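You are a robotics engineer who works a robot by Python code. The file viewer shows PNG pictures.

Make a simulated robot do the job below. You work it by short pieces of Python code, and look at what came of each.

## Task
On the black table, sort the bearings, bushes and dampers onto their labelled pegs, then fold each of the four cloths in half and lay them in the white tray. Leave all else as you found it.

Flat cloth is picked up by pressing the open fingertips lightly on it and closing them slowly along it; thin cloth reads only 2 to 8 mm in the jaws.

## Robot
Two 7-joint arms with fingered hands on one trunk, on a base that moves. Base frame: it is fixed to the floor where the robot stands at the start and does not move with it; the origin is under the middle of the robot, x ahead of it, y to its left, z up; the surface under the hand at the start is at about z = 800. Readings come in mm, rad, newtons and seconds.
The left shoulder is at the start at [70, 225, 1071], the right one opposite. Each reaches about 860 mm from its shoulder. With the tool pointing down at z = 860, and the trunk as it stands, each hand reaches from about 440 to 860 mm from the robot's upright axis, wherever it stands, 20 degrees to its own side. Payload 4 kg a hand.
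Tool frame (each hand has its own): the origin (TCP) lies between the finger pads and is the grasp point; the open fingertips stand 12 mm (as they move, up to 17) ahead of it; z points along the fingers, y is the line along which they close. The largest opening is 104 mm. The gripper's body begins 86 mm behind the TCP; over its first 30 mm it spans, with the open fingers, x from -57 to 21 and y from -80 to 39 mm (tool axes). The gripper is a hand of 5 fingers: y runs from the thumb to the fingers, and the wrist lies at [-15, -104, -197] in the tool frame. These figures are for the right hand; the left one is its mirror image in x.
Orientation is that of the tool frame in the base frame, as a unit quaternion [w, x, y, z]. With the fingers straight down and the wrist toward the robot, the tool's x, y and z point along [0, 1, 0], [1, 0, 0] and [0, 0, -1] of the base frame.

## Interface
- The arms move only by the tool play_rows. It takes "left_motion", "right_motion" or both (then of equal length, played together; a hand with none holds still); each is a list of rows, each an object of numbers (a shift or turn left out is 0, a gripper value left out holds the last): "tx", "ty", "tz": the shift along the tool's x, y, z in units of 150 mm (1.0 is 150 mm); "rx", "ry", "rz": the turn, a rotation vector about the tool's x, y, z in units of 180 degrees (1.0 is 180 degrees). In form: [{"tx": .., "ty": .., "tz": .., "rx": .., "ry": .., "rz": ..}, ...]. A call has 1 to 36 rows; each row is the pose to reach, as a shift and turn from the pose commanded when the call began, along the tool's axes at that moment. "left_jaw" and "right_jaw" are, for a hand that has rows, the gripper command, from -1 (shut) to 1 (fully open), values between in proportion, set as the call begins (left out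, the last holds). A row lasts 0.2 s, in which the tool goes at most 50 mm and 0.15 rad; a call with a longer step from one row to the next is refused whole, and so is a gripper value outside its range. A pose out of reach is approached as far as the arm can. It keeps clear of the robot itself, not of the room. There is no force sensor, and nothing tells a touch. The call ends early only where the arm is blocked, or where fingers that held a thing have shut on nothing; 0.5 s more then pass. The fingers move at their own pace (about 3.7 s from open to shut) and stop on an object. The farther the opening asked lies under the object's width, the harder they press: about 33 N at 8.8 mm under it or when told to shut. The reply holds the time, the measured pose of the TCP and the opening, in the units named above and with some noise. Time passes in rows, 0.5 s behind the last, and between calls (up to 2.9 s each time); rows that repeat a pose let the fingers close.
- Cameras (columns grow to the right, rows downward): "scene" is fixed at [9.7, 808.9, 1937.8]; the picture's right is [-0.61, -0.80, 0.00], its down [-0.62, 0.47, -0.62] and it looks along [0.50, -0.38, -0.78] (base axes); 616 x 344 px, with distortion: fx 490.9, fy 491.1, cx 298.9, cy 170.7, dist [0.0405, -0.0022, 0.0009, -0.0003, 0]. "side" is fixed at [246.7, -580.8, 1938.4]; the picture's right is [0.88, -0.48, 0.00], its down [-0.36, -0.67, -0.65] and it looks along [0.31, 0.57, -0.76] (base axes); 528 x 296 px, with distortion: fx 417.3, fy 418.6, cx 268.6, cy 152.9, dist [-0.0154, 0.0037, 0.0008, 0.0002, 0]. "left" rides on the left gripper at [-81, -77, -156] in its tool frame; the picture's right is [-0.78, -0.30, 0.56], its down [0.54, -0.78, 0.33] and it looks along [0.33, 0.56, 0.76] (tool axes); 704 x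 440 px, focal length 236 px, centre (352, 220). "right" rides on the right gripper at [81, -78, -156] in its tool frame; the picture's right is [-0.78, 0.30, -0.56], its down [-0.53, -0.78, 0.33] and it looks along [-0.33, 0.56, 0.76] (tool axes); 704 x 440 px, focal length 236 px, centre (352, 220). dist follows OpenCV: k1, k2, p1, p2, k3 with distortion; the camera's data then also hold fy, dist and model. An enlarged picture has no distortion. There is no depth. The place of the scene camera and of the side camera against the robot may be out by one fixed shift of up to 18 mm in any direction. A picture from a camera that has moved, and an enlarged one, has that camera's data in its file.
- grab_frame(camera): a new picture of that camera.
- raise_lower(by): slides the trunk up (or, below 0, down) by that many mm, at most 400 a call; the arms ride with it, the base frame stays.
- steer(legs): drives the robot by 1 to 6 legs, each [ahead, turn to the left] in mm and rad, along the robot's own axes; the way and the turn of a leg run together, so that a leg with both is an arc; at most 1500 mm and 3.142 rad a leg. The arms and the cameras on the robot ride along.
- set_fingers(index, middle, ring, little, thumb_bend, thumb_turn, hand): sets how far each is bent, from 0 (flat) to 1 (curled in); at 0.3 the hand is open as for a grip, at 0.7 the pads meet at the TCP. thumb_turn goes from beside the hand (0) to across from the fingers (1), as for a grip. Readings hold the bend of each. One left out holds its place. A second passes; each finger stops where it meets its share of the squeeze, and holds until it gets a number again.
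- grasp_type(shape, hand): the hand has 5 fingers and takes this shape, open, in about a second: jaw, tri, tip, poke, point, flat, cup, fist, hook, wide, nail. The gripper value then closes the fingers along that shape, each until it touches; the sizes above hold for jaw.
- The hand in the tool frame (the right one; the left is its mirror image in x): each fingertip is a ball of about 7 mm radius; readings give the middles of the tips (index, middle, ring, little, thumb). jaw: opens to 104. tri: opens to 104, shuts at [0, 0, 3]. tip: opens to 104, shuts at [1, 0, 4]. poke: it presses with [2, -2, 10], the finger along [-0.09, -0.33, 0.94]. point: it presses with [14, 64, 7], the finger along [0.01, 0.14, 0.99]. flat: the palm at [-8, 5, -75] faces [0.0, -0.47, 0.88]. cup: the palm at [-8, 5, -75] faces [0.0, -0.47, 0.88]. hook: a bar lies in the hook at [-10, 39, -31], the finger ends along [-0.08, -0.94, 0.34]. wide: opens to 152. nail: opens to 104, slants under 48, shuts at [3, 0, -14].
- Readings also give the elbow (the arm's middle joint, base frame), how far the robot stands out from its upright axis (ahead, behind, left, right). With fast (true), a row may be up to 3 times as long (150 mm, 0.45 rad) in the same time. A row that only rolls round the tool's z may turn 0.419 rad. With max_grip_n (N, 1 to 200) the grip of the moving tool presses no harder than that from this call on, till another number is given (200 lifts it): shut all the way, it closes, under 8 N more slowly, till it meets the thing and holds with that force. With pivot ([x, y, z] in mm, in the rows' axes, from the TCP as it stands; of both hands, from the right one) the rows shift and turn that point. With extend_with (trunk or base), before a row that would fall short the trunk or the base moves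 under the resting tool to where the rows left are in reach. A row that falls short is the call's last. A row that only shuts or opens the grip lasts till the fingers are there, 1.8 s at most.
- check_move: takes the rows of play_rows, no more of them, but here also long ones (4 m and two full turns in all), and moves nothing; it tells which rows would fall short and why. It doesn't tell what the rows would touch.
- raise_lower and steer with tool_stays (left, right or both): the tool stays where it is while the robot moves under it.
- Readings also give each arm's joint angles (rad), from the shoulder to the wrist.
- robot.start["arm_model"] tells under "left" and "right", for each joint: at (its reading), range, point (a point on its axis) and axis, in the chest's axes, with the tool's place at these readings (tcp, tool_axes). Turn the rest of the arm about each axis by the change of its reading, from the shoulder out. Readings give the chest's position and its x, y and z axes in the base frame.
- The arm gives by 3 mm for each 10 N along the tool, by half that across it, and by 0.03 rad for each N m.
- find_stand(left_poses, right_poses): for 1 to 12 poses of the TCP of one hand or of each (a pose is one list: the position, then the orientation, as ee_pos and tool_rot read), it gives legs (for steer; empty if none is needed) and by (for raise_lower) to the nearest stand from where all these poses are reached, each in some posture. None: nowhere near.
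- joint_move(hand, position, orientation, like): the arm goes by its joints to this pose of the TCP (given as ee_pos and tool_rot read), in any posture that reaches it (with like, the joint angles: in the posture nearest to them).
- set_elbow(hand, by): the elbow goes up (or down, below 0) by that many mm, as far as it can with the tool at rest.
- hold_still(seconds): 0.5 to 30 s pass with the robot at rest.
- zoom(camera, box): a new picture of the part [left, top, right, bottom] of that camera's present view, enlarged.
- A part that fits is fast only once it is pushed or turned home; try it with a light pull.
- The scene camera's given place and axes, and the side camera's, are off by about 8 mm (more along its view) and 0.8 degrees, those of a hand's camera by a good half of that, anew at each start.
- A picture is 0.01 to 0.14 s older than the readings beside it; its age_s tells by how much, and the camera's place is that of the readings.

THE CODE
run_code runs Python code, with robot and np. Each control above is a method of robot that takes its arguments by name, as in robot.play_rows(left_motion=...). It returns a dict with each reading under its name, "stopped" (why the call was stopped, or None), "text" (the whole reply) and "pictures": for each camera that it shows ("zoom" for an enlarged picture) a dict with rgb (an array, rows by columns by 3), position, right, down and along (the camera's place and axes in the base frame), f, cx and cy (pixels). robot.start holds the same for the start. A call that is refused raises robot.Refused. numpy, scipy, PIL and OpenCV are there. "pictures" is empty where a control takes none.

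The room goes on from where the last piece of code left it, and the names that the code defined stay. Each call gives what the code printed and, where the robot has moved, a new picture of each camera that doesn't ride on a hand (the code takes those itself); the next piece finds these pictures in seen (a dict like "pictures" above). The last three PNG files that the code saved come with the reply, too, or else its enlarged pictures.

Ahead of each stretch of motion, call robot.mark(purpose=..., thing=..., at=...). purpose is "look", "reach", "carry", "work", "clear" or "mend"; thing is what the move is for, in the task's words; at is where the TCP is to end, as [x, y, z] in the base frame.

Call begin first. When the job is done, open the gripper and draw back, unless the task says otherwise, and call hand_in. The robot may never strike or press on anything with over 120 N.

Request:
begin()

```text
The code runs in /workdir/runs/start0.
time_s: 0.0
left_ee_pos: [370.7, 415.5, 920.6]
left_tool_rot: [0.001, 0.706, 0.708, -0.001]
left_gripper_width: 103.8
left_shape: jaw
left_bend: [0.3, 0.3, 0.3, 0.3, 0.3, 0.97]
left_fingertips: [[-5.7, 57.9, 3.2], [10.7, 58.4, 3.9], [27.9, 60.8, 0.0], [42.7, 56.2, -19.2], [-0.5, -58.6, 1.3]]
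left_joint angles: [-0.206, 1.018, 0.782, 2.337, 1.213, -1.712, 0.337]
left_elbow: [51.0, 513.0, 910.0]
right_ee_pos: [610.1, 28.3, 991.3]
right_tool_rot: [0.001, 0.708, 0.707, -0.001]
right_gripper_width: 103.8
right_shape: jaw
right_bend: [0.3, 0.3, 0.3, 0.3, 0.3, 0.97]
right_fingertips: [[6.3, 58.4, 3.1], [-11.1, 59.3, 3.3], [-27.7, 59.8, 0.5], [-43.4, 56.6, -19.3], [0.4, -59.2, 2.6]]
right_joint angles: [1.508, 0.126, -1.108, 1.428, 0.813, -1.744, 1.063]
right_elbow: [400.0, -248.0, 1059.0]
trunk travel left (down, up): [-566.0, 374.0]
robot x, y, heading: [-2.2, 0.8, 0.001]
stands out: [690.0, 270.0, 590.0, 320.0]
chest position: [0.2, 0.3, 1070.8]
chest axes: [[1.0, 0.0, -0.0002], [0.0, 1.0, -0.0002], [0.0002, 0.0002, 1.0]]
at 0 s; pictures: scene, side
```

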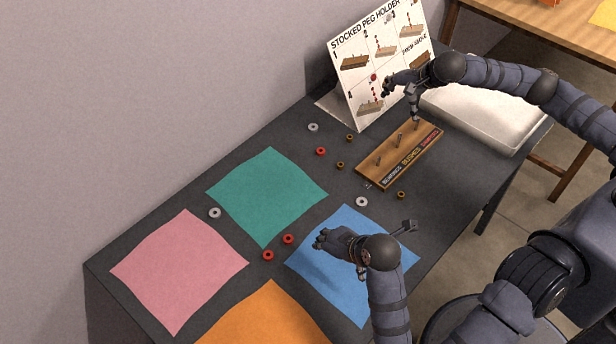

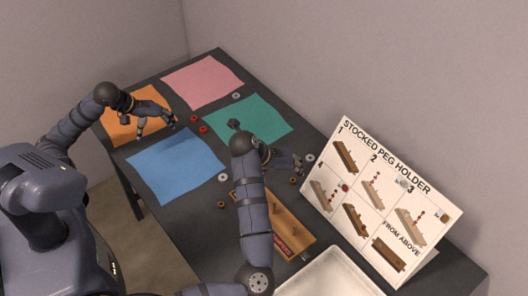

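```python
import numpy as np, cv2, json
from PIL import Image
print(robot.start.keys())
print({k:v for k,v in robot.start.items() if k not in ('pictures','text')})
for c,p in robot.start['pictures'].items():
    print(c,{k:v for k,v in p.items() if k!='rgb'})
r=robot.zoom(camera='side',box=[295,105,475,295])
print(r['text'])
Image.fromarray(r['pictures']['zoom']['rgb']).save('a.png')
r=robot.zoom(camera='scene',box=[320,0,440,135])
Image.fromarray(r['pictures']['zoom']['rgb']).save('b.png')
r=robot.zoom(camera='scene',box=[295,105,455,215])
Image.fromarray(r['pictures']['zoom']['rgb']).save('c.png')
```

```text
dict_keys(['stopped', 'text', 'time_s', 'left_ee_pos', 'left_tool_rot', 'left_gripper_width', 'left_shape', 'left_bend', 'left_fingertips', 'left_joint angles', 'left_elbow', 'right_ee_pos', 'right_tool_rot', 'right_gripper_width', 'right_shape', 'right_bend', 'right_fingertips', 'right_joint angles', 'right_elbow', 'trunk travel left (down, up)', 'robot x, y, heading', 'stands out', 'chest position', 'chest axes', 'pictures', 'arm_model'])
{'stopped': None, 'time_s': 0.0, 'left_ee_pos': [370.7, 415.5, 920.6], 'left_tool_rot': [0.001, 0.706, 0.708, -0.001], 'left_gripper_width': 103.8, 'left_shape': 'jaw', 'left_bend': [0.3, 0.3, 0.3, 0.3, 0.3, 0.97], 'left_fingertips': [[-5.7, 57.9, 3.2], [10.7, 58.4, 3.9], [27.9, 60.8, 0.0], [42.7, 56.2, -19.2], [-0.5, -58.6, 1.3]], 'left_joint angles': [-0.206, 1.018, 0.782, 2.337, 1.213, -1.712, 0.337], 'left_elbow': [51.0, 513.0, 910.0], 'right_ee_pos': [610.1, 28.3, 991.3], 'right_tool_rot': [0.001, 0.708, 0.707, -0.001], 'right_gripper_width': 103.8, 'right_shape': 'jaw', 'right_bend': [0.3, 0.3, 0.3, 0.3, 0.3, 0.97], 'right_fingertips': [[6.3, 58.4, 3.1], [-11.1, 59.3, 3.3], [-27.7, 59.8, 0.5], [-43.4, 56.6, -19.3], [0.4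, -59.2, 2.6]], 'right_joint angles': [1.508, 0.126, -1.108, 1.428, 0.813, -1.744, 1.063], 'right_elbow': [400.0, -248.0, 1059.0], 'trunk travel left (down, up)': [-566.0, 374.0], 'robot x, y, heading': [-2.2, 0.8, 0.001], 'stands out': [690.0, 270.0, 590.0, 320.0], 'chest position': [0.2, 0.3, 1070.8], 'chest axes': [[1.0, 0.0, -0.0002], [0.0, 1.0, -0.0002], [0.0002, 0.0002, 1.0]], 'arm_model': {'left': {'at': [-0.20508, 1.01718, 0.78191, 2.33769, 1.2137, -1.71269, 0.33632], 'range': [[-1.15192, 2.96706], [-0.40143, 2.56563], [-2.56563, 2.56563], [0.03491, 2.51327], [-2.86234, 2.86234], [-2.00713, 2.00713], [-3.00197, 3.00197]], 'point': [[69.8, 154.8, 0.1], [69.8, 224.8, 0.1], [59.2, 309.0, -50.8], [50.9, 513.0, -160.8], [126.4, 498.2, -95.1], [266.0, 430.0, 47.4], [299.1, 430.0, 3.4]], 'axis': [[0.0, -1.0, -0.0002], [0.9791, 0.0, -0.2035], [0.107, -0.8508, 0.5146], [0.5671, -0.3729, -0.7344], [-0.6623, 0.3237, -0.6757], [-0.2607, -0.9451, -0.1973], [-0.6018, -0.0007, 0.7987]], 'slides': [False, False, False, False, False, False, False], 'tcp': [370.5, 415.0, -149.9], 'tool_axes': [[-0.0031, 1.0, -0.0014], [1.0, 0.0031, 0.0], [0.0, -0.0014, -1.0]]}, 'right': {'at': [1.50849, 0.12549, -1.10794, 1.42733, 0.8128, -1.74411, 1.06308], 'range': [[-1.15192, 2.96706], [-0.40143, 2.56563], [-2.56563, 2.56563], [0.03491, 2.51327], [-2.86234, 2.86234], [-2.00713, 2.00713], [-3.00197, 3.00197]], 'point': [[69.8, -155.2, 0.0], [69.8, -225.2, 0.0], [167.9, -237.6, -6.1], [399.4, -248.8, -11.5], [446.3, -168.4, 28.2], [505.3, 13.0, 117.9], [538.4, 13.0, 74.0]], 'axis': [[0.0, -1.0, -0.0002], [-0.062, 0.0002, -0.9981], [0.9902, -0.1252, -0.0616], [-0.0003, -0.4432, 0.8964], [0.2796, 0.8606, 0.4256], [0.697, -0.4868, 0.5265], [0.6022, -0.0012, -0.7984]], 'slides': [False, False, False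, False, False, False, False], 'tcp': [609.8, 27.8, -79.3], 'tool_axes': [[0.0012, 1.0, -0.0005], [1.0, -0.0012, 0.0005], [0.0005, -0.0005, -1.0]]}}}
scene {'position': array([   9.7,  808.9, 1937.8]), 'right': array([-0.6063, -0.7952,  0.    ]), 'down': array([-0.6213,  0.4737, -0.6242]), 'along': array([ 0.4964, -0.3785, -0.7813]), 'f': 490.9, 'cx': 298.9, 'cy': 170.7, 'fy': 491.1, 'dist': array([ 0.0405, -0.0022,  0.0009, -0.0003,  0.    ]), 'model': 'radial', 'age_s': 0.071}
right {'position': array([ 532.6,  109.8, 1147.1]), 'right': array([ 0.2944, -0.7757,  0.5582]), 'down': array([-0.7775, -0.5341, -0.3321]), 'along': array([ 0.5557, -0.3363, -0.7603]), 'f': 236.2, 'cx': 352.0, 'cy': 220.0, 'age_s': 0.038}
left {'position': array([ 294.4,  334.8, 1076.6]), 'right': array([-0.2938, -0.7782, -0.5551]), 'down': array([-0.7782,  0.5319, -0.3338]), 'along': array([ 0.555 ,  0.3339, -0.7619]), 'f': 236.2, 'cx': 352.0, 'cy': 220.0, 'age_s': 0.038}
side {'position': array([ 246.7, -580.8, 1938.4]), 'right': array([ 0.8781, -0.4784,  0.    ]), 'down': array([-0.3639, -0.668 , -0.6491]), 'along': array([ 0.3106,  0.57  , -0.7607]), 'f': 417.3, 'cx': 268.6, 'cy': 152.9, 'fy': 418.6, 'dist': array([-0.0154,  0.0037,  0.0008,  0.0002,  0.    ]), 'model': 'radial', 'age_s': 0.07}
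1.56 times; it has an f, cx and cy of its own
at 0 s; pictures: a.png, b.png, c.png
```

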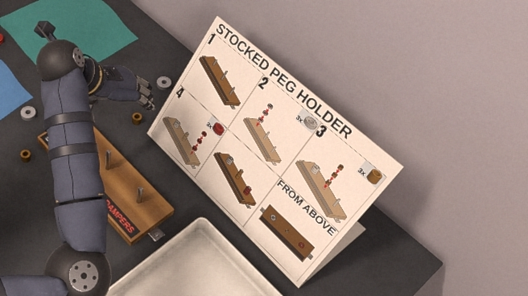

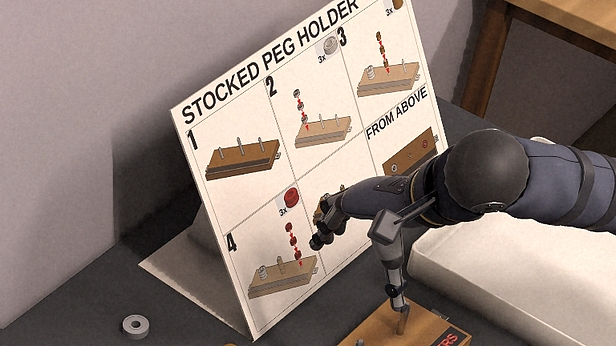

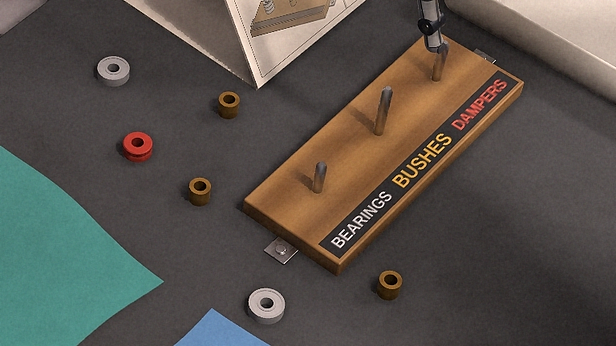

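```python
P={}
for c in ['left','right']:
    r=robot.grab_frame(camera=c); P[c]=r['pictures'][c]
    Image.fromarray(P[c]['rgb']).resize((1408,880),Image.LANCZOS).save(c+'.png')
r=robot.zoom(camera='scene',box=[60,130,440,344])
Image.fromarray(r['pictures']['zoom']['rgb']).save('c.png')
print(r['text'])
```

```text
1.63 times; it has an f, cx and cy of its own
at 0 s; pictures: left.png, right.png, c.png
```

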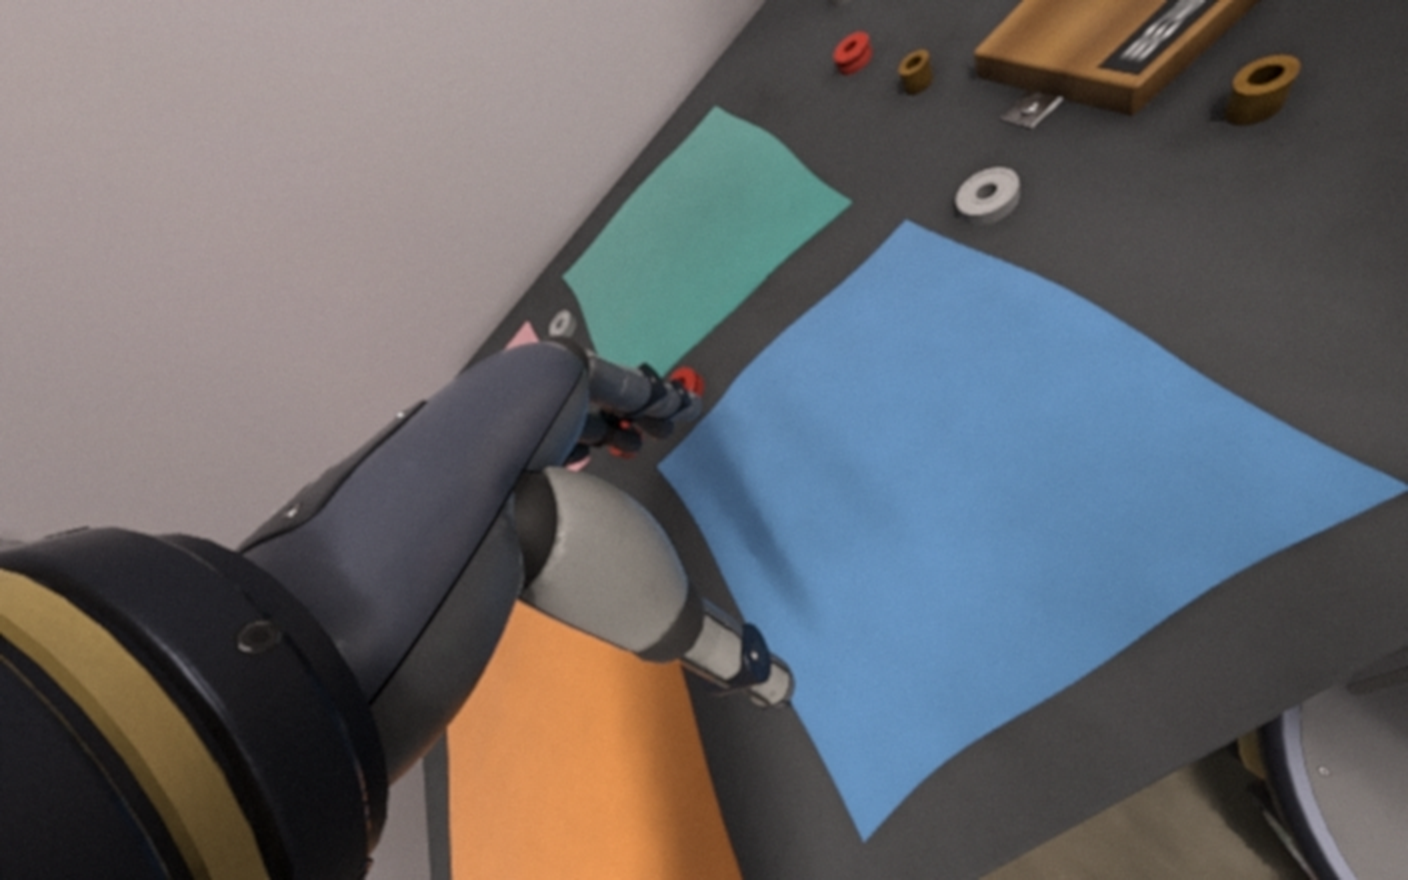

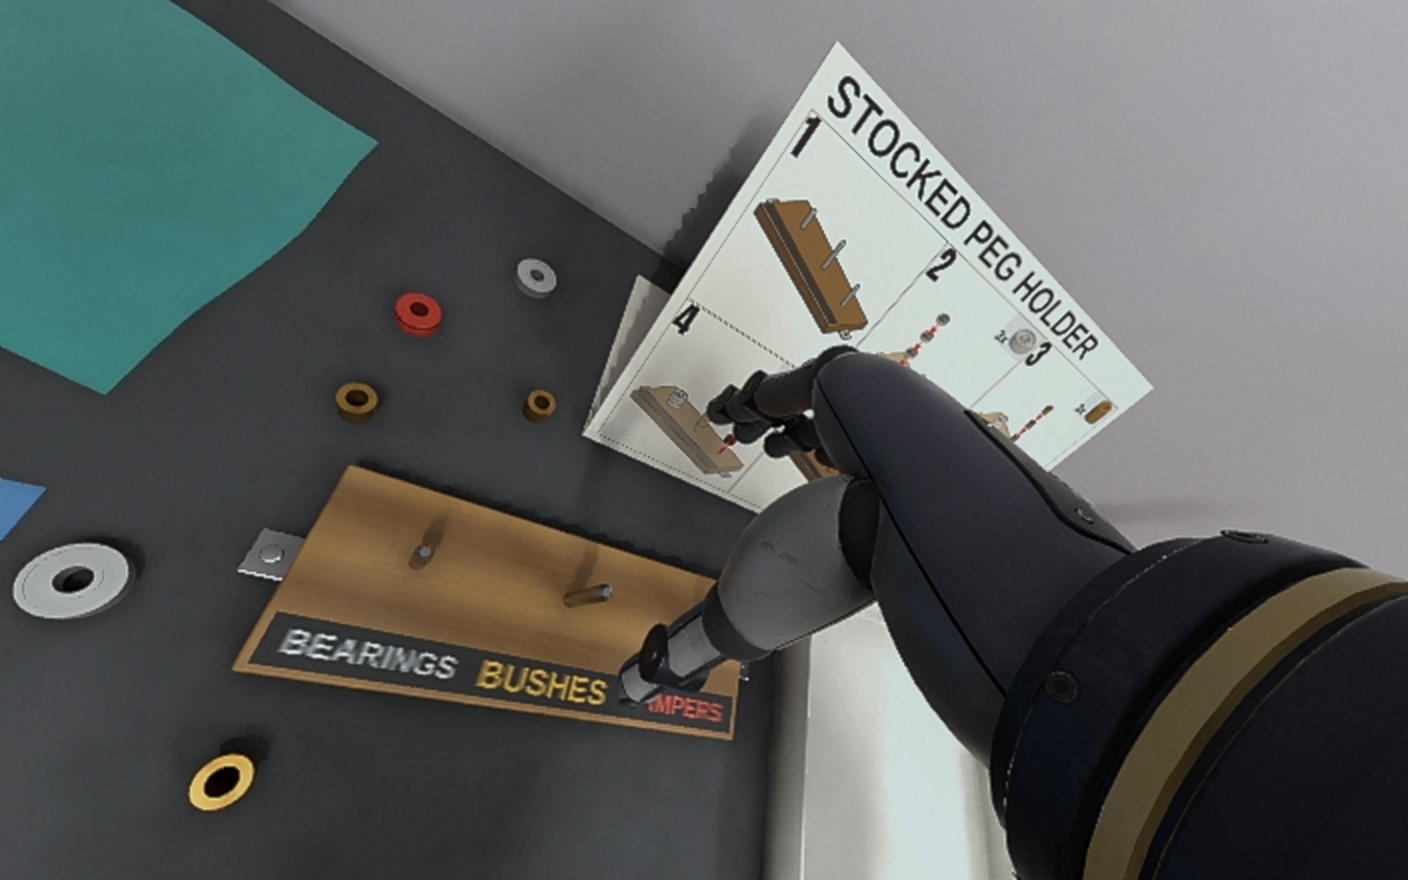

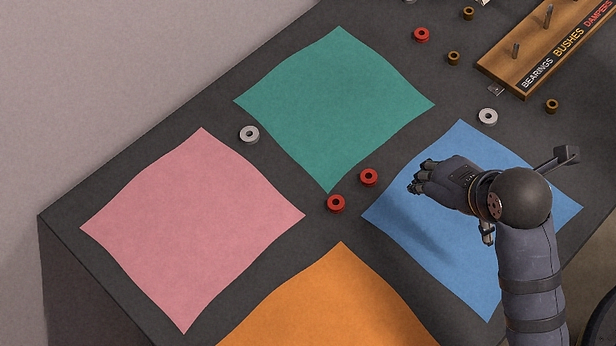

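```python
from scipy.spatial.transform import Rotation as Rot
from PIL import ImageDraw
def camR(p): return np.array([p['right'],p['down'],p['along']],float)
def ray(p,u,v):
    x=(u-p['cx'])/p['f']; y=(v-p['cy'])/p.get('fy',p['f'])
    if 'dist' in p and p['dist'] is not None:
        K=np.array([[p['f'],0,p['cx']],[0,p.get('fy',p['f']),p['cy']],[0,0,1]])
        x,y=cv2.undistortPoints(np.array([[[u,v]]],float),K,np.array(p['dist'],float))[0,0]
    d=camR(p).T@np.array([x,y,1.]); return np.array(p['position'],float),d/np.linalg.norm(d)
def proj(p,X):
    X=np.atleast_2d(np.array(X,float)); c=(X-p['position'])@camR(p).T
    x=c[:,0]/c[:,2]; y=c[:,1]/c[:,2]
    if 'dist' in p and p['dist'] is not None:
        k1,k2,p1,p2,k3=p['dist']; r2=x*x+y*y; s=1+k1*r2+k2*r2**2+k3*r2**3
        x,y=x*s+2*p1*x*y+p2*(r2+2*x*x), y*s+p1*(r2+2*y*y)+2*p2*x*y
    return np.c_[x*p['f']+p['cx'],y*p.get('fy',p['f'])+p['cy']]
def onz(p,u,v,z):
    o,d=ray(p,u,v); return o+d*(z-o[2])/d[2]
def tri(rays):
    A=np.zeros((3,3));b=np.zeros(3)
    for o,d in rays:
        M=np.eye(3)-np.outer(d,d);A+=M;b+=M@o
    X=np.linalg.solve(A,b)
    return X,[float(np.linalg.norm(np.cross(X-o,d))) for o,d in rays]
def zoom(c,box):
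    return robot.zoom(camera=c,box=[float(b) for b in box])['pictures']['zoom']
def save(p,n,s=1):
    im=Image.fromarray(p['rgb'] if isinstance(p,dict) else p)
    if s!=1: im=im.resize((int(im.width*s),int(im.height*s)),Image.LANCZOS)
    im.save(n)
z=zoom('right',[150,100,310,230]); print({k:v for k,v in z.items() if k!='rgb'},z['rgb'].shape)
save(z,'a.png')
z=zoom('right',[110,230,390,380]); print({k:v for k,v in z.items() if k!='rgb'},z['rgb'].shape)
save(z,'b.png')
z=zoom('scene',[400,40,570,170]); print({k:v for k,v in z.items() if k!='rgb'},z['rgb'].shape)
save(z,'c.png')
S=robot.start['pictures']
for n,(c,u,v) in dict(b1=('scene',313,127),b2=('scene',362,201),b3=('scene',214,212),d1=('scene',320.5,151),d2=('scene',288,238),d3=('scene',268,254),u1=('scene',349.5,137),u2=('scene',340,164.5),u3=('scene',401,194)).items():
    print(n,onz(S[c],u,v,810).round(1))
print(tri([ray(S['scene'],313,127),ray(P['right'],268,137.5),ray(S['side'],310,157.5)]))
print(tri([ray(S['scene'],362,201),ray(P['right'],37,290),ray(S['side'],223,177),ray(P['left'],493.5,95)]))
```

```text
{'position': array([ 532.6,  109.8, 1147.1]), 'right': array([ 0.2944, -0.7757,  0.5582]), 'down': array([-0.7775, -0.5341, -0.3321]), 'along': array([ 0.5557, -0.3363, -0.7603]), 'f': 799.3, 'cx': 764.9, 'cy': 406.2, 'age_s': 0.038} (440, 704, 3)
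{'position': array([ 532.6,  109.8, 1147.1]), 'right': array([ 0.2944, -0.7757,  0.5582]), 'down': array([-0.7775, -0.5341, -0.3321]), 'along': array([ 0.5557, -0.3363, -0.7603]), 'f': 593.8, 'cx': 608.5, 'cy': 6.3, 'age_s': 0.038} (440, 704, 3)
{'position': array([   9.7,  808.9, 1937.8]), 'right': array([-0.6063, -0.7952,  0.    ]), 'down': array([-0.6213,  0.4737, -0.6242]), 'along': array([ 0.4964, -0.3785, -0.7813]), 'f': 1313.5, 'cx': -185.5, 'cy': 348.4, 'age_s': 0.071} (346, 616, 3)
b1 [839.9 119.7 810. ]
b2 [532.8 187.8 810. ]
b3 [752.3 536.4 810. ]
d1 [747.4 163.9 810. ]
d2 [562.5 423.7 810. ]
d3 [555.6 493.1 810. ]
u1 [737.5  56.1 810. ]
u2 [671.  151.2 810. ]
u3 [484.2  84.  810. ]
(array([801.44225945, 150.66681712, 849.62512995]), [8.313827536154811, 11.463722387451613, 3.5569599667723266])
(array([514.16251788, 216.49629075, 838.19642429]), [11.84021963205477, 5.983862708774842, 6.242192674133493, 13.04010962081029])
at 0 s; pictures: a.png, b.png, c.png
```

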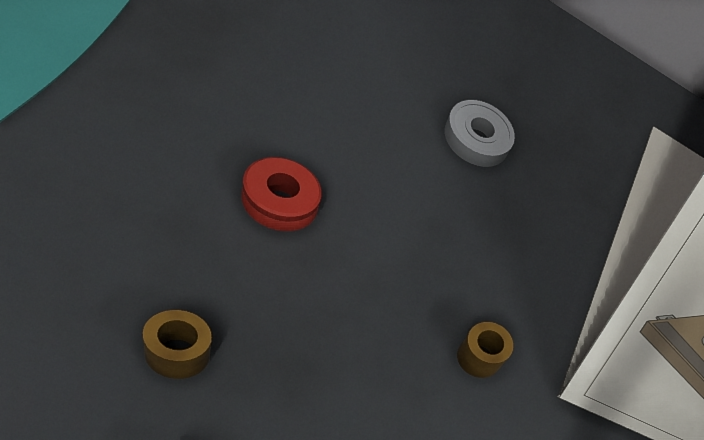

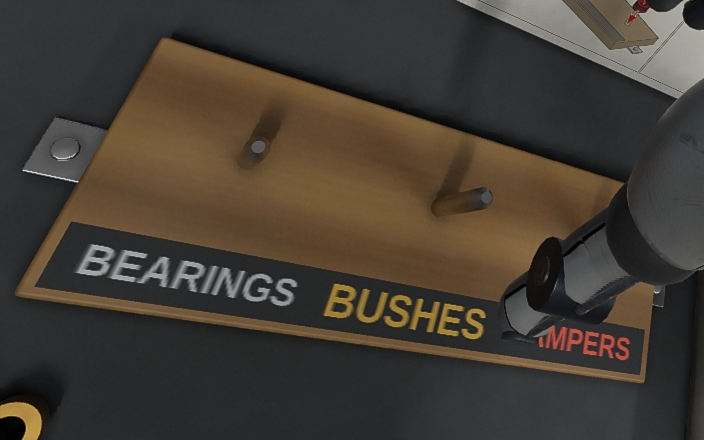

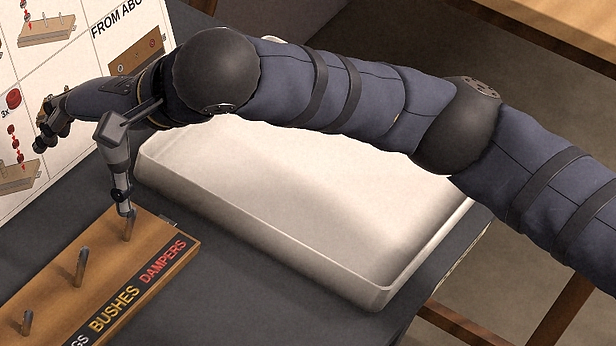

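```python
SZ={'scene':(616,344),'side':(528,296),'left':(704,440),'right':(704,440)}
def zoom_at(c,u,v,k=6):
    W,H=SZ[c]; w,h=W/k,H/k
    l=min(max(u-w/2,0),W-w); t=min(max(v-h/2,0),H-h)
    return zoom(c,[l,t,l+w,t+h])
def crop_about(zp,full,u,v,half=80):
    o,d=ray(full,u,v); uv=proj(zp,o+d*500)[0]
    l=int(round(uv[0]))-half; t=int(round(uv[1]))-half
    im=Image.fromarray(zp['rgb']).crop((l,t,l+2*half,t+2*half))
    q=dict(zp); q['rgb']=np.array(im); q['cx']=zp['cx']-l; q['cy']=zp['cy']-t
    return q
def montage(items,name,cols=5,s=1.5,grid=20):
    w=int(items[0][1]['rgb'].shape[1]*s); h=int(items[0][1]['rgb'].shape[0]*s)
    rows=(len(items)+cols-1)//cols
    M=Image.new('RGB',(cols*w,rows*h))
    for i,it in enumerate(items):
        n,q=it[:2]
        im=Image.fromarray(q['rgb']).resize((w,h),Image.BICUBIC); d=ImageDraw.Draw(im)
        d.text((3,3),n,fill=(255,255,0))
        if len(it)>2:
            for uv in it[2]:
                x,y=(uv[0]+.5)*s-.5,(uv[1]+.5)*s-.5
                d.ellipse([x-.8,y-.8,x+.8,y+.8],fill=(0,255,255))
        d.rectangle([0,0,w-1,h-1],outline=(255,255,255))
        M.paste(im,((i%cols)*w,(i//cols)*h))
    M.save(name)
F={c:robot.grab_frame(camera=c)['pictures'][c] for c in SZ}
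px={'scene':dict(b1=(313,127),b2=(362,201),b3=(214,212),d1=(320.5,151),d2=(288,238),d3=(268,254),u1=(349.5,137),u2=(340,164.5),u3=(401,194)),
'side':dict(b1=(310,157.5),b2=(223,177),b3=(236,95),d2=(203,128),d3=(194,118),u1=(293,179),u3=(221,203)),
'right':dict(b1=(268,137.5),b2=(37,290),d1=(209,156),u1=(270,201),u2=(178,199),u3=(111,391)),
'left':dict(b2=(493.5,95),b3=(280,161),d1=(426,24),u2=(457,32),u3=(633,38))}
CR={}
items=[]
for c in px:
    for n,(u,v) in px[c].items():
        q=crop_about(zoom_at(c,u,v),F[c],u,v,80 if c in('scene','side') else 80)
        if n=='b2' and c=='right' or (n=='u3' and c in('left','right')) or (n=='b2' and c=='left'):
            q=crop_about(zoom_at(c,u,v,2.2),F[c],u,v,80)
        CR[c,n]=q; items.append((c+' '+n,q))
montage(items,'a.png',cols=7,s=1.25)
save(F['side'],'b.png',2.5)
save(F['scene'],'c.png',2.2)
```

```text
at 0 s; pictures: a.png, b.png, c.png
```

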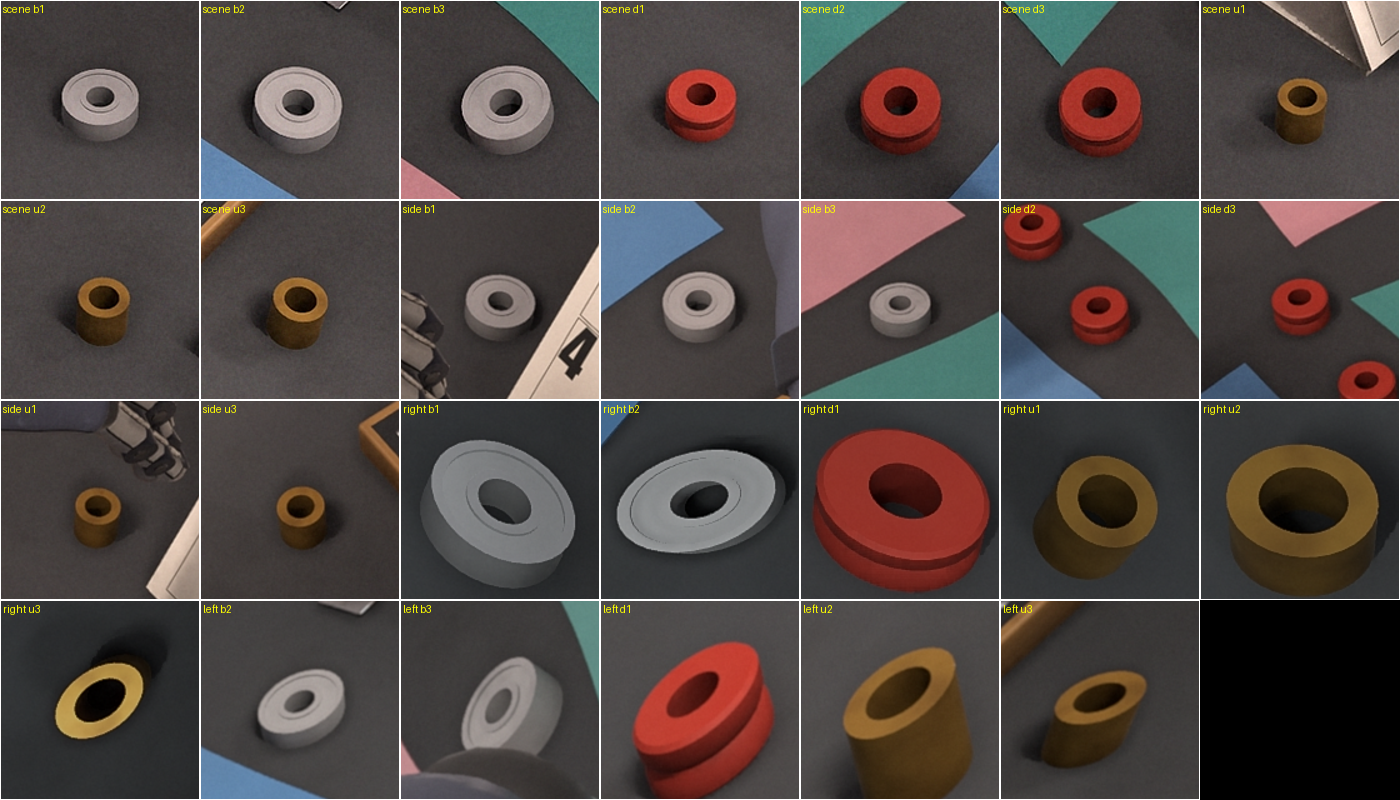

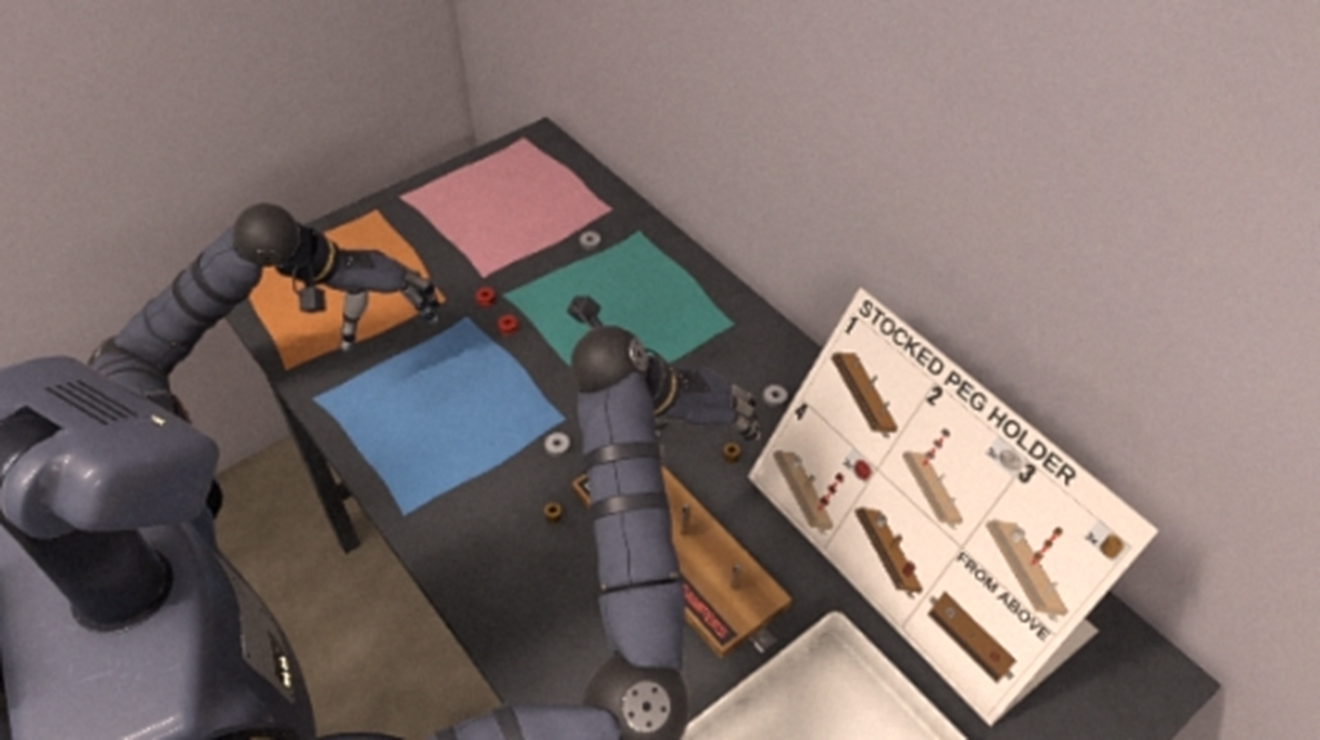

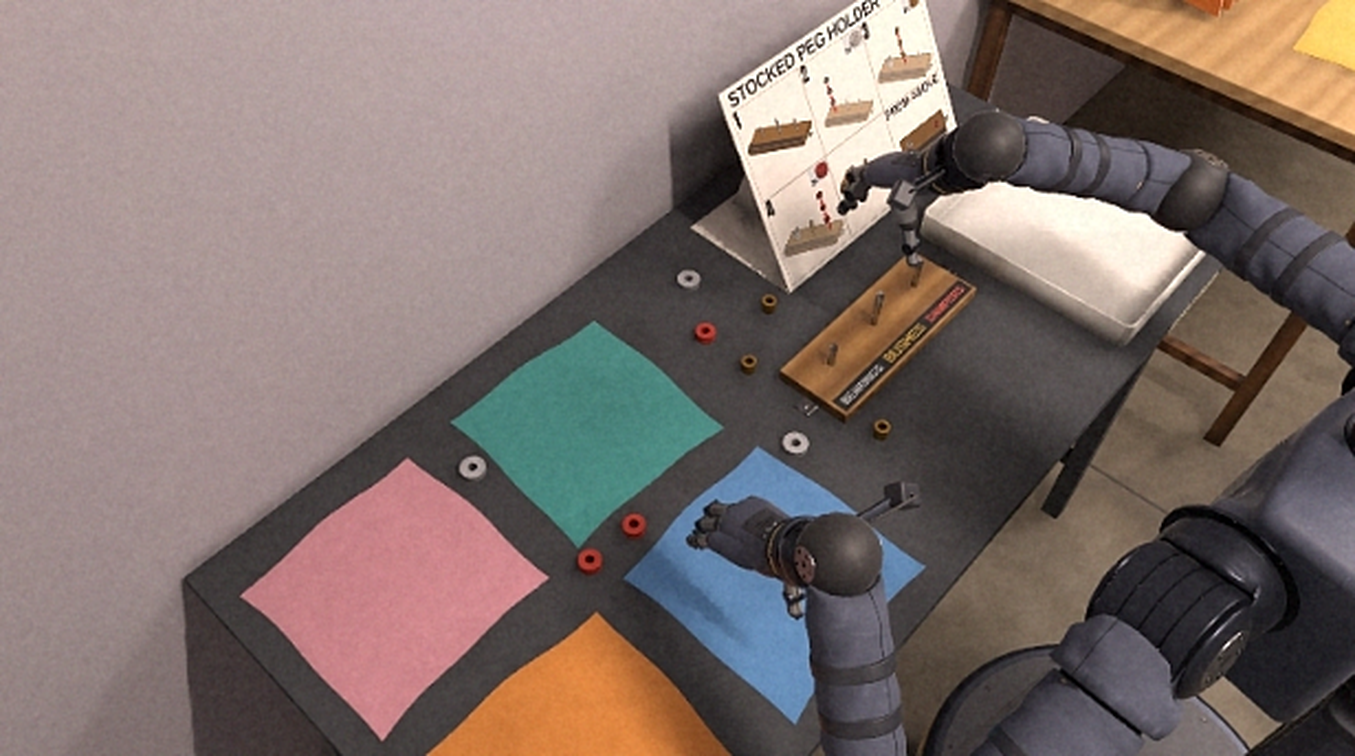

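```python
from scipy.ndimage import map_coordinates, gaussian_filter
from scipy.optimize import minimize, least_squares
man=[(100,96),(298,102),(506,102),(701,94),(901,101),(1099,102),(1302,96),(104,297),(300,299),(500,301),(699,300),(900,303),(1099,305),(1299,297),(98,506),(301,506),(504,501),(699,499),(905,490),(1107,501),(1303,501),(100,700),(299,701),(498,708),(693,694),(898,693),(1099,697)]
TH=np.linspace(0,2*np.pi,72,endpoint=False)
def circ(C,r,th=TH,Rm=None):
    pts=np.c_[r*np.cos(th),r*np.sin(th),0*th]
    if Rm is not None: pts=pts@Rm.T
    return pts+C
def samp(G,uv): return map_coordinates(G,[uv[:,1],uv[:,0]],order=1,mode='nearest')
def fit_ring(q,uv0,z,r0,R0,Rm=None,dl=0.5):
    G=gaussian_filter(q['rgb'].astype(float).max(2),0.8)
    C0=onz(q,uv0[0],uv0[1],z)
    def sc(x):
        C=C0+[x[0],x[1],0]
        a=samp(G,proj(q,circ(C,x[2]+dl,Rm=Rm)))-samp(G,proj(q,circ(C,x[2]-dl,Rm=Rm)))
        b=samp(G,proj(q,circ(C,x[3]-dl,Rm=Rm)))-samp(G,proj(q,circ(C,x[3]+dl,Rm=Rm)))
        f=lambda t: np.sign(t)*np.sqrt(np.abs(t)+1)-np.sign(t)
        return -(f(a).mean()+f(b).mean())
    best=None
    for dr in(-.7,0,.7):
      for dR in(-1,0,1):
        x0=np.array([0,0,r0+dr,R0+dR])
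        r=minimize(sc,x0,method='Nelder-Mead',options=dict(initial_simplex=np.vstack([x0,x0+np.eye(4)*.5]),xatol=.01,fatol=.001))
        if best is None or r.fun<best.fun: best=r
    x=best.x; C=C0+[x[0],x[1],0]
    return C,x[2],x[3],-best.fun
RAD={'b':(5.5,15.5),'d':(5.5,14),'u':(5.5,9.5)}
OBS=[]  # (camera, picture geometry, uv, point name)
its=[]
def geo(q): return {k:v for k,v in q.items() if k!='rgb'}
for i,((c,n),q) in enumerate(CR.items()):
    m=man[i]; uv=((m[0]%200+.5)/1.25-.5,(m[1]%200+.5)/1.25-.5)
    C,r,R,s=fit_ring(q,uv,842,*RAD[n[0]])
    print(c,n,C.round(1),round(r,2),round(R,2),round(s,1))
    its.append((c+' '+n,q,np.vstack([proj(q,circ(C,r)[::3]),proj(q,circ(C,R)[::3])])))
    OBS.append((c,geo(q),proj(q,C)[0],n))
montage(its,'a.png',cols=7,s=1.25)
cpx={'scene':dict(gFR=(271,146),gFL=(205.5,192.5),gNL=(263,248),gNR=(328,194),bFR=(344.5,203),bFL=(284,263),bNL=(361,328),bNR=(420,258),pFR=(185,208.5),pFL=(110,271),pNL=(174,336),pNR=(249,262),oFR=(271.5,278.5),p1=(378.5,156),p2=(400,133),screw=(368,185),cardNL=(358.5,132),cardT=(327,42)),
'side':dict(gFR=(293.5,129),gFL=(256,92.5),gNL=(201.5,118),bFR=(225.5,168),bFL=(188,127),bNL=(125.5,159),bNR=(162,205),pFR=(244.5,83),pFL=(210,55),pNL=(160,79),pNR=(193.5,110),oFL=(150.5,84),oNR=(114,147),p2=(274.5,203),p3=(294.5,226.5),cardNL=(300,191),cardT=(344.5,115.5)),
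'right':dict(gFR=(188.5,71),gNR=(53,196.5),bFR=(22.5,243.5),p1=(212.5,276),p2=(303.5,296),screw=(136,276.5),cardNL=(291.5,217),cardT=(418.5,20)),
'left':dict(gFR=(358,53),gFL=(281.5,138),gNR=(425.5,101),bFR=(453,110),bFL=(329,233),bNL=(432,420),screw=(516.5,54),pFR=(264,160.5))}
CC={};its=[]
for c in cpx:
    for n,(u,v) in cpx[c].items():
        q=crop_about(zoom_at(c,u,v),F[c],u,v,40); CC[c,n]=q; its.append((c+' '+n,q))
montage(its[:28],'b.png',cols=7,s=2.5); montage(its[28:],'c.png',cols=7,s=2.5)
```

```text
scene b1 [818.2 138.  842. ] 5.79 15.82 14.6
scene b2 [518.  206.7 842. ] 5.8 15.77 17.1
scene b3 [729.4 543.1 842. ] 5.77 15.72 15.9
scene d1 [728.4 180.2 842. ] 5.75 13.75 14.1
scene d2 [546.2 434.9 842. ] 5.77 13.66 14.5
scene d3 [539.2 502.9 842. ] 5.78 13.65 14.8
scene u1 [718.2  75.6 842. ] 5.86 9.96 13.4
scene u2 [652.8 167.7 842. ] 5.85 9.96 13.9
scene u3 [470.9 104.1 842. ] 5.85 9.94 15.5
side b1 [808.8 154.6 842. ] 5.7 15.77 12.6
side b2 [511.9 221.7 842. ] 5.72 15.83 13.5
side b3 [723.2 561.8 842. ] 5.7 15.9 10.8
side d2 [539.5 456.2 842. ] 5.69 13.81 10.6
side d3 [532.6 525.1 842. ] 5.69 13.87 10.5
side u1 [708.4 101.7 842. ] 5.71 9.92 11.4
side u3 [463.4 128.5 842. ] 5.75 9.96 12.4
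right b1 [794.7 154.8 842. ] 5.3 14.45 14.8
right b2 [519.9 213.  842. ] 5.26 14.5 17.9
right d1 [712.4 194.3 842. ] 5.34 12.64 15.1
right u1 [703.  100.8 842. ] 5.41 9.26 14.0
right u2 [641.9 185.  842. ] 5.41 9.27 15.2
right u3 [473.  123.4 842. ] 5.34 9.32 21.9
left b2 [496.6 229.5 842. ] 5.12 14.61 13.3
left b3 [679.8 537.7 842. ] 5.11 14.15 11.0
left d1 [692.7 209.5 842. ] 5.3 12.47 13.1
left u2 [626.1 196.6 842. ] 5.42 9.38 14.4
left u3 [457.5 132.6 842. ] 5.35 9.48 13.5
at 0 s; pictures: a.png, b.png, c.png
```

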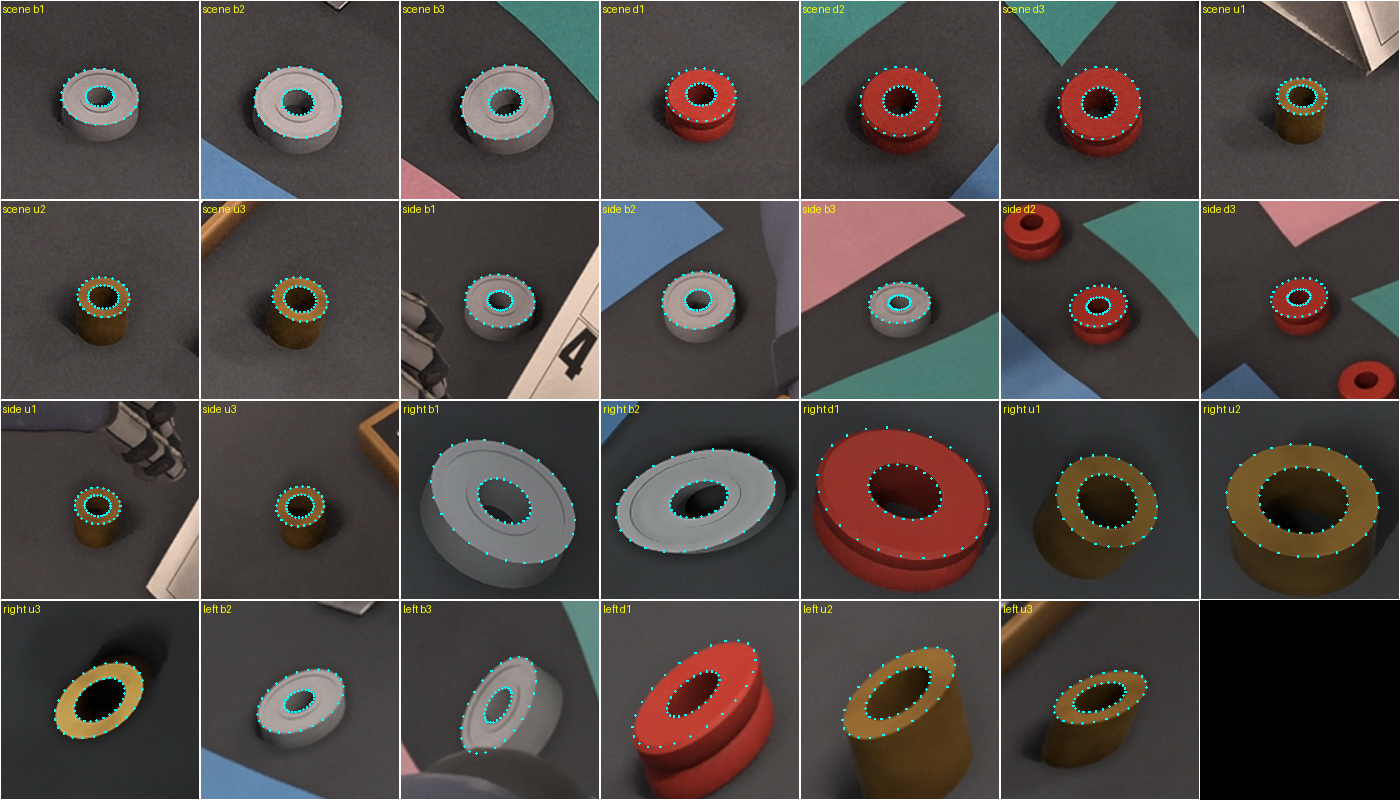

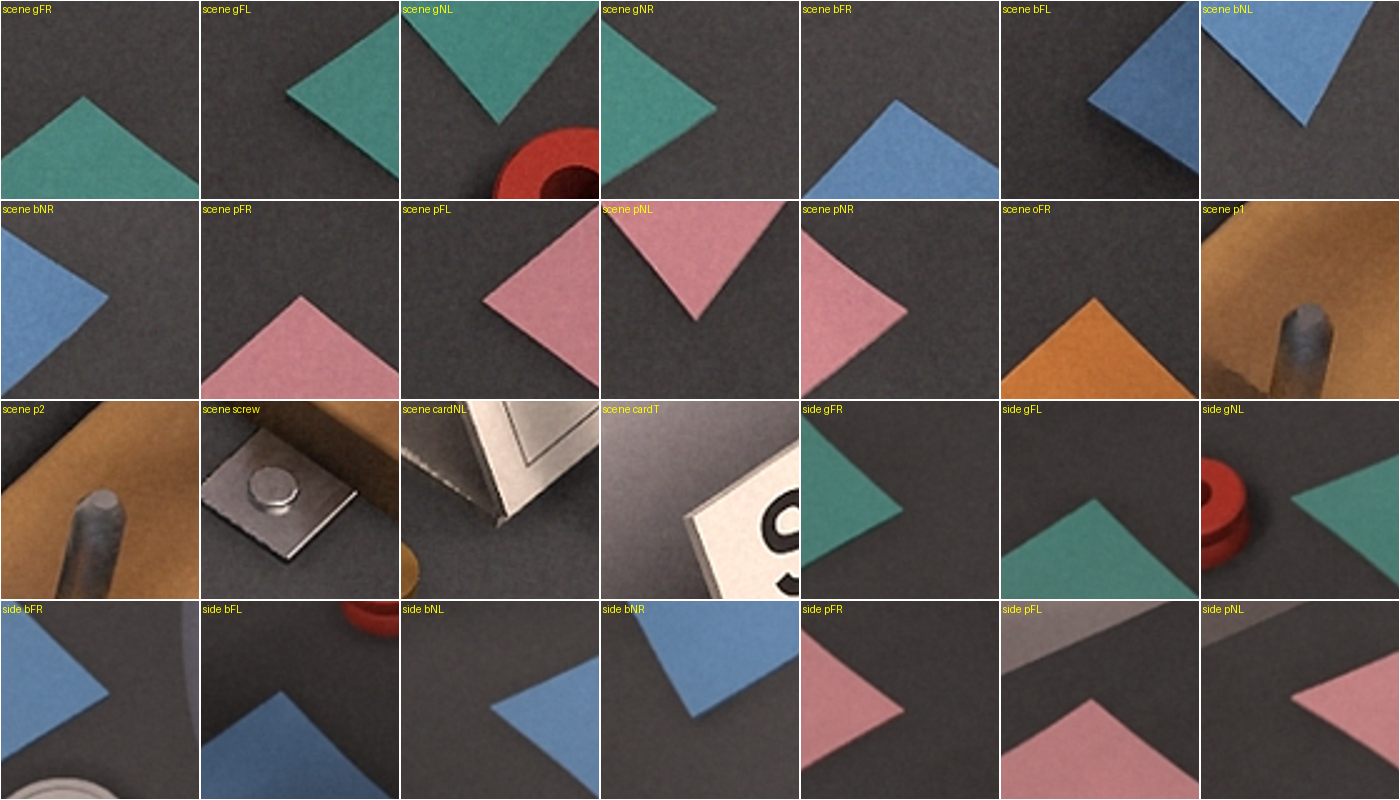

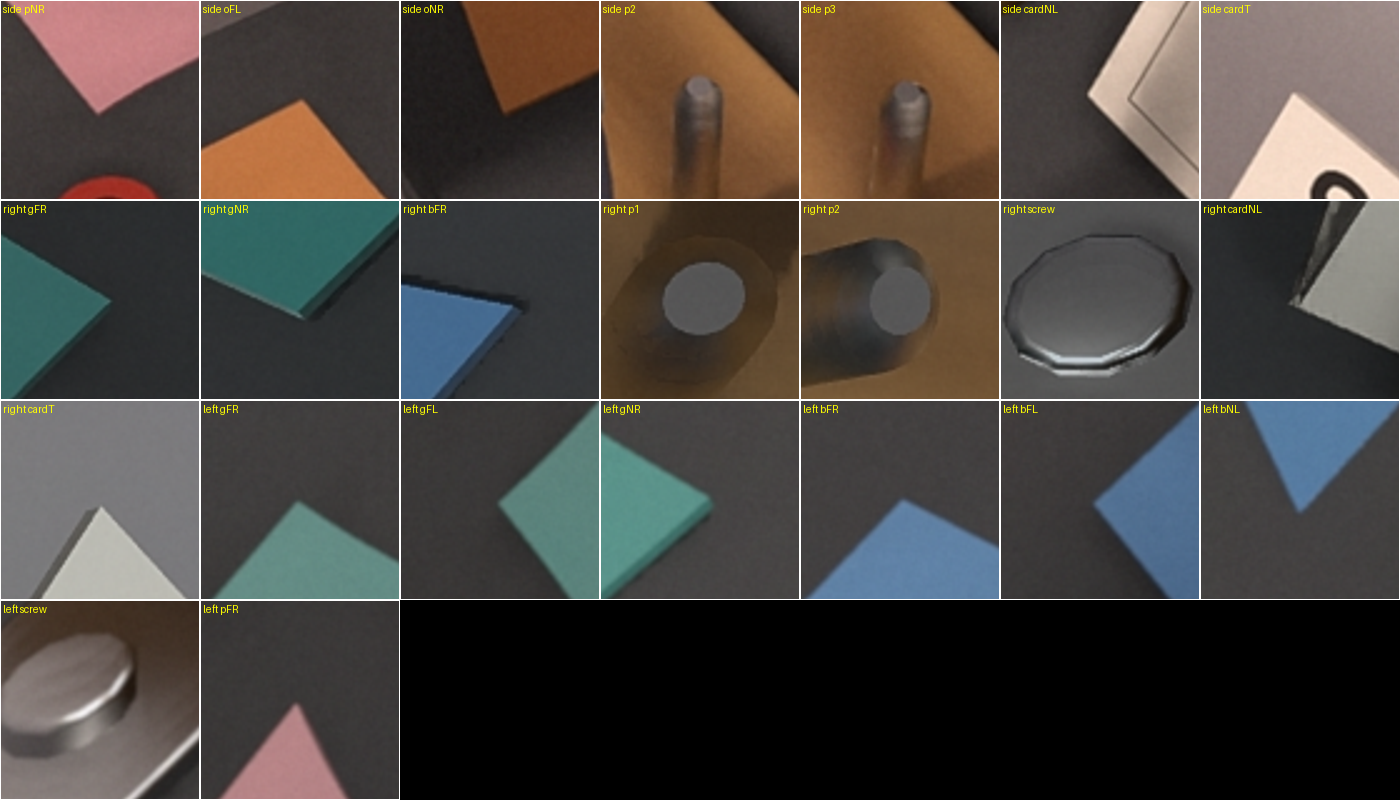

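```python
m1=[(83,96),(286,92),(499,123),(717,108),(896,99),(1087,99),(1305,126),(109,296),(300,295),(482,300),(696,321),(908,311),(1094,296),(1309,314),(104,499),(273,486),(505,516),(693,516),(903,509),(1094,498),(1290,498),(109,692),(281,690),(490,707),(693,717),(905,710),(1091,698),(1290,697)]
m2=[(98,113),(302,99),(505,113),(699,87),(906,91),(1088,95),(1294,93),(110,300),(301,316),(517,307),(704,298),(900,300),(1098,297),(1299,305),(101,506),(297,501),(498,503),(710,497),(903,499),(1094,503),(1299,512),(60,677),(296,702)]
keys=list(CC.keys())
for k,m in zip(keys,m1+m2):
    uv=np.array([(m[0]%200+.5)/2.5-.5,(m[1]%200+.5)/2.5-.5])
    if k[1]=='screw': continue
    OBS.append((k[0],geo(CC[k]),uv,k[1]))
# ring size observations
SIZ=[]
for i,((c,n),q) in enumerate(CR.items()):
    m=man[i]; uv=((m[0]%200+.5)/1.25-.5,(m[1]%200+.5)/1.25-.5)
    C,r,R,s=fit_ring(q,uv,842,*RAD[n[0]])
    if (c,n)!=('left','b3'): SIZ.append((c,geo(q),n,R/np.linalg.norm(C-q['position'])))
CAMS=['scene','side','left','right']
CAL={c:np.zeros(6) for c in CAMS}
def fix(c,p,cal=None):
    x=(CAL if cal is None else cal)[c]; R=camR(p)
    q=dict(p); q['position']=np.array(p['position'],float)+R.T@x[:3]
    R2=(R.T@Rot.from_rotvec(x[3:]).as_matrix()).T
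    q['right'],q['down'],q['along']=R2; return q
PT={}
def BA(verbose=True,extra=None):
    global CAL,PT,ZS
    names=sorted({o[3] for o in OBS})
    x0=[np.concatenate([CAL[c] for c in CAMS])]
    for n in names:
        if n in PT: x0.append(PT[n])
        else:
            o=[o for o in OBS if o[3]==n]
            x0.append(tri([ray(a[1],*a[2]) for a in o])[0] if len(o)>1 else onz(o[0][1],*o[0][2],820))
    zk=['c','b','d','u']
    x0.append([810,820,825,830]); x0.append([16,14,10])
    x0=np.concatenate(x0)
    def unpack(x):
        cal={c:x[6*i:6*i+6] for i,c in enumerate(CAMS)}
        pt={n:x[24+3*i:27+3*i] for i,n in enumerate(names)}
        return cal,pt,dict(zip(zk,x[-7:-3])),dict(zip('bdu',x[-3:]))
    def res(x,split=False):
        cal,pt,zs,rs=unpack(x); r=[];ro=[]
        for c,g,uv,n in OBS:
            q=fix(c,g,cal); d=np.linalg.norm(pt[n]-q['position'])
            e=(proj(q,pt[n])[0]-uv)/g['f']*d
            s=0.5 if c in('scene','side') else 0.4
            if len(n)==3 or n.startswith('card'): s*=1.6
            ro.append(e); r.append(e/s)
        for c,g,n,a in SIZ:
            q=fix(c,g,cal); r.append([(a*np.linalg.norm(pt[n]-q['position'])-rs[n[0]])/0.12])
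        for n in names:
            if len(n)==3 and n[1] in 'FN': r.append([(pt[n][2]-zs['c'])/0.6])
            elif len(n)==2 and n[0] in 'bdu': r.append([(pt[n][2]-zs[n[0]])/0.2])
            elif n=='p3': r.append([(pt[n][2]-pt['p1'][2])/10])
        for c in CAMS:
            s=(12,0.012) if c in('scene','side') else (3,0.006)
            r.append(cal[c][:3]/s[0]); r.append(cal[c][3:]/s[1])
        if extra: r.append(extra(cal,pt,zs))
        return ro if split else np.concatenate(r)
    s=least_squares(res,x0,loss='soft_l1',f_scale=2,x_scale='jac')
    CAL,PT,ZS,rs=unpack(s.x)
    if verbose:
        cov=np.linalg.pinv(s.jac.T@s.jac); sd=np.sqrt(np.diag(cov))
        for c in CAMS: print(c,CAL[c][:3].round(1),np.degrees(CAL[c][3:]).round(2))
        for i,n in enumerate(names): print(n,PT[n].round(1),sd[24+3*i:27+3*i].round(1))
        print(ZS,rs,s.cost)
        for o,e in zip(OBS,res(s.x,True)):
            if np.linalg.norm(e)>1.0: print('res',o[0],o[3],e.round(1))
BA()
```

```text
scene [ 2.7  8.  -0.2] [-0.7  -0.72 -0.44]
side [-3.5  4.2  7.3] [-0.37  0.39 -0.77]
left [-0.2  0.7  2.7] [ 0.01 -0.37  0.59]
right [ 3.1  0.2 -1.9] [ 0.01 -0.04 -0.09]
b1 [820.5 157.7 814.1] [3.8 2.9 3.3]
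b2 [517.9 221.5 814.2] [2.4 2.3 3.3]
b3 [728.6 563.9 814.1] [3.6 3.5 3.3]
bFL [497.5 501.7 806.4] [2.7 3.  3.4]
bFR [546.7 259.  805.6] [2.5 2.4 3.4]
bNL [251.1 453.8 805.8] [2.6 2.8 3.4]
bNR [301.1 211.7 806.2] [2.3 2.4 3.4]
cardNL [717.5  58.6 809.2] [3.4 2.9 3.5]
cardT [ 864.4   82.  1067.3] [4.1 3.1 2.5]
d1 [727.9 200.2 817.7] [3.3 2.6 3.3]
d2 [542.8 452.8 817.7] [2.7 2.8 3.3]
d3 [535.2 521.2 817.7] [2.8 3.1 3.3]
gFL [809.6 551.  806.6] [4.1 3.6 3.4]
gFR [842.  305.5 805.7] [4.  2.9 3.4]
gNL [560.6 520.3 805.8] [2.9 3.2 3.4]
gNR [593.5 275.  806. ] [2.7 2.4 3.4]
oFL [453.2 794.9 805.9] [3.4 4.8 3.4]
oFR [481.6 549.2 805.9] [2.8 3.3 3.4]
oNR [232.9 522.8 805.9] [2.8 3.4 3.4]
p1 [581.3 106.8 860.9] [2.6 2.5 3.2]
p2 [598.4  14.1 885.4] [2.8 2.9 3. ]
p3 [620.1 -72.2 860.9] [ 4.6  5.8 10.5]
pFL [741.  862.2 806.2] [4.4 5.2 3.4]
pFR [794.7 620.2 805.7] [4.1 3.9 3.4]
pNL [495.4 810.  805.8] [3.4 4.7 3.4]
pNR [549.9 568.4 805.8] [3.  3.4 3.4]
u1 [715.4  98.5 822. ] [3.3 2.8 3.3]
u2 [649.5 188.9 821.9] [2.9 2.5 3.3]
u3 [468.  122.4 822. ] [2.3 2.4 3.3]
{'c': np.float64(805.9474558833488), 'b': np.float64(814.1471233561153), 'd': np.float64(817.6745981619974), 'u': np.float64(821.9842583138003)} {'b': np.float64(15.986745379647648), 'd': np.float64(13.807548623002628), 'u': np.float64(10.004136377500892)} 14.631459077156055
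at 0 s; pictures: none, as the robot has not moved
```

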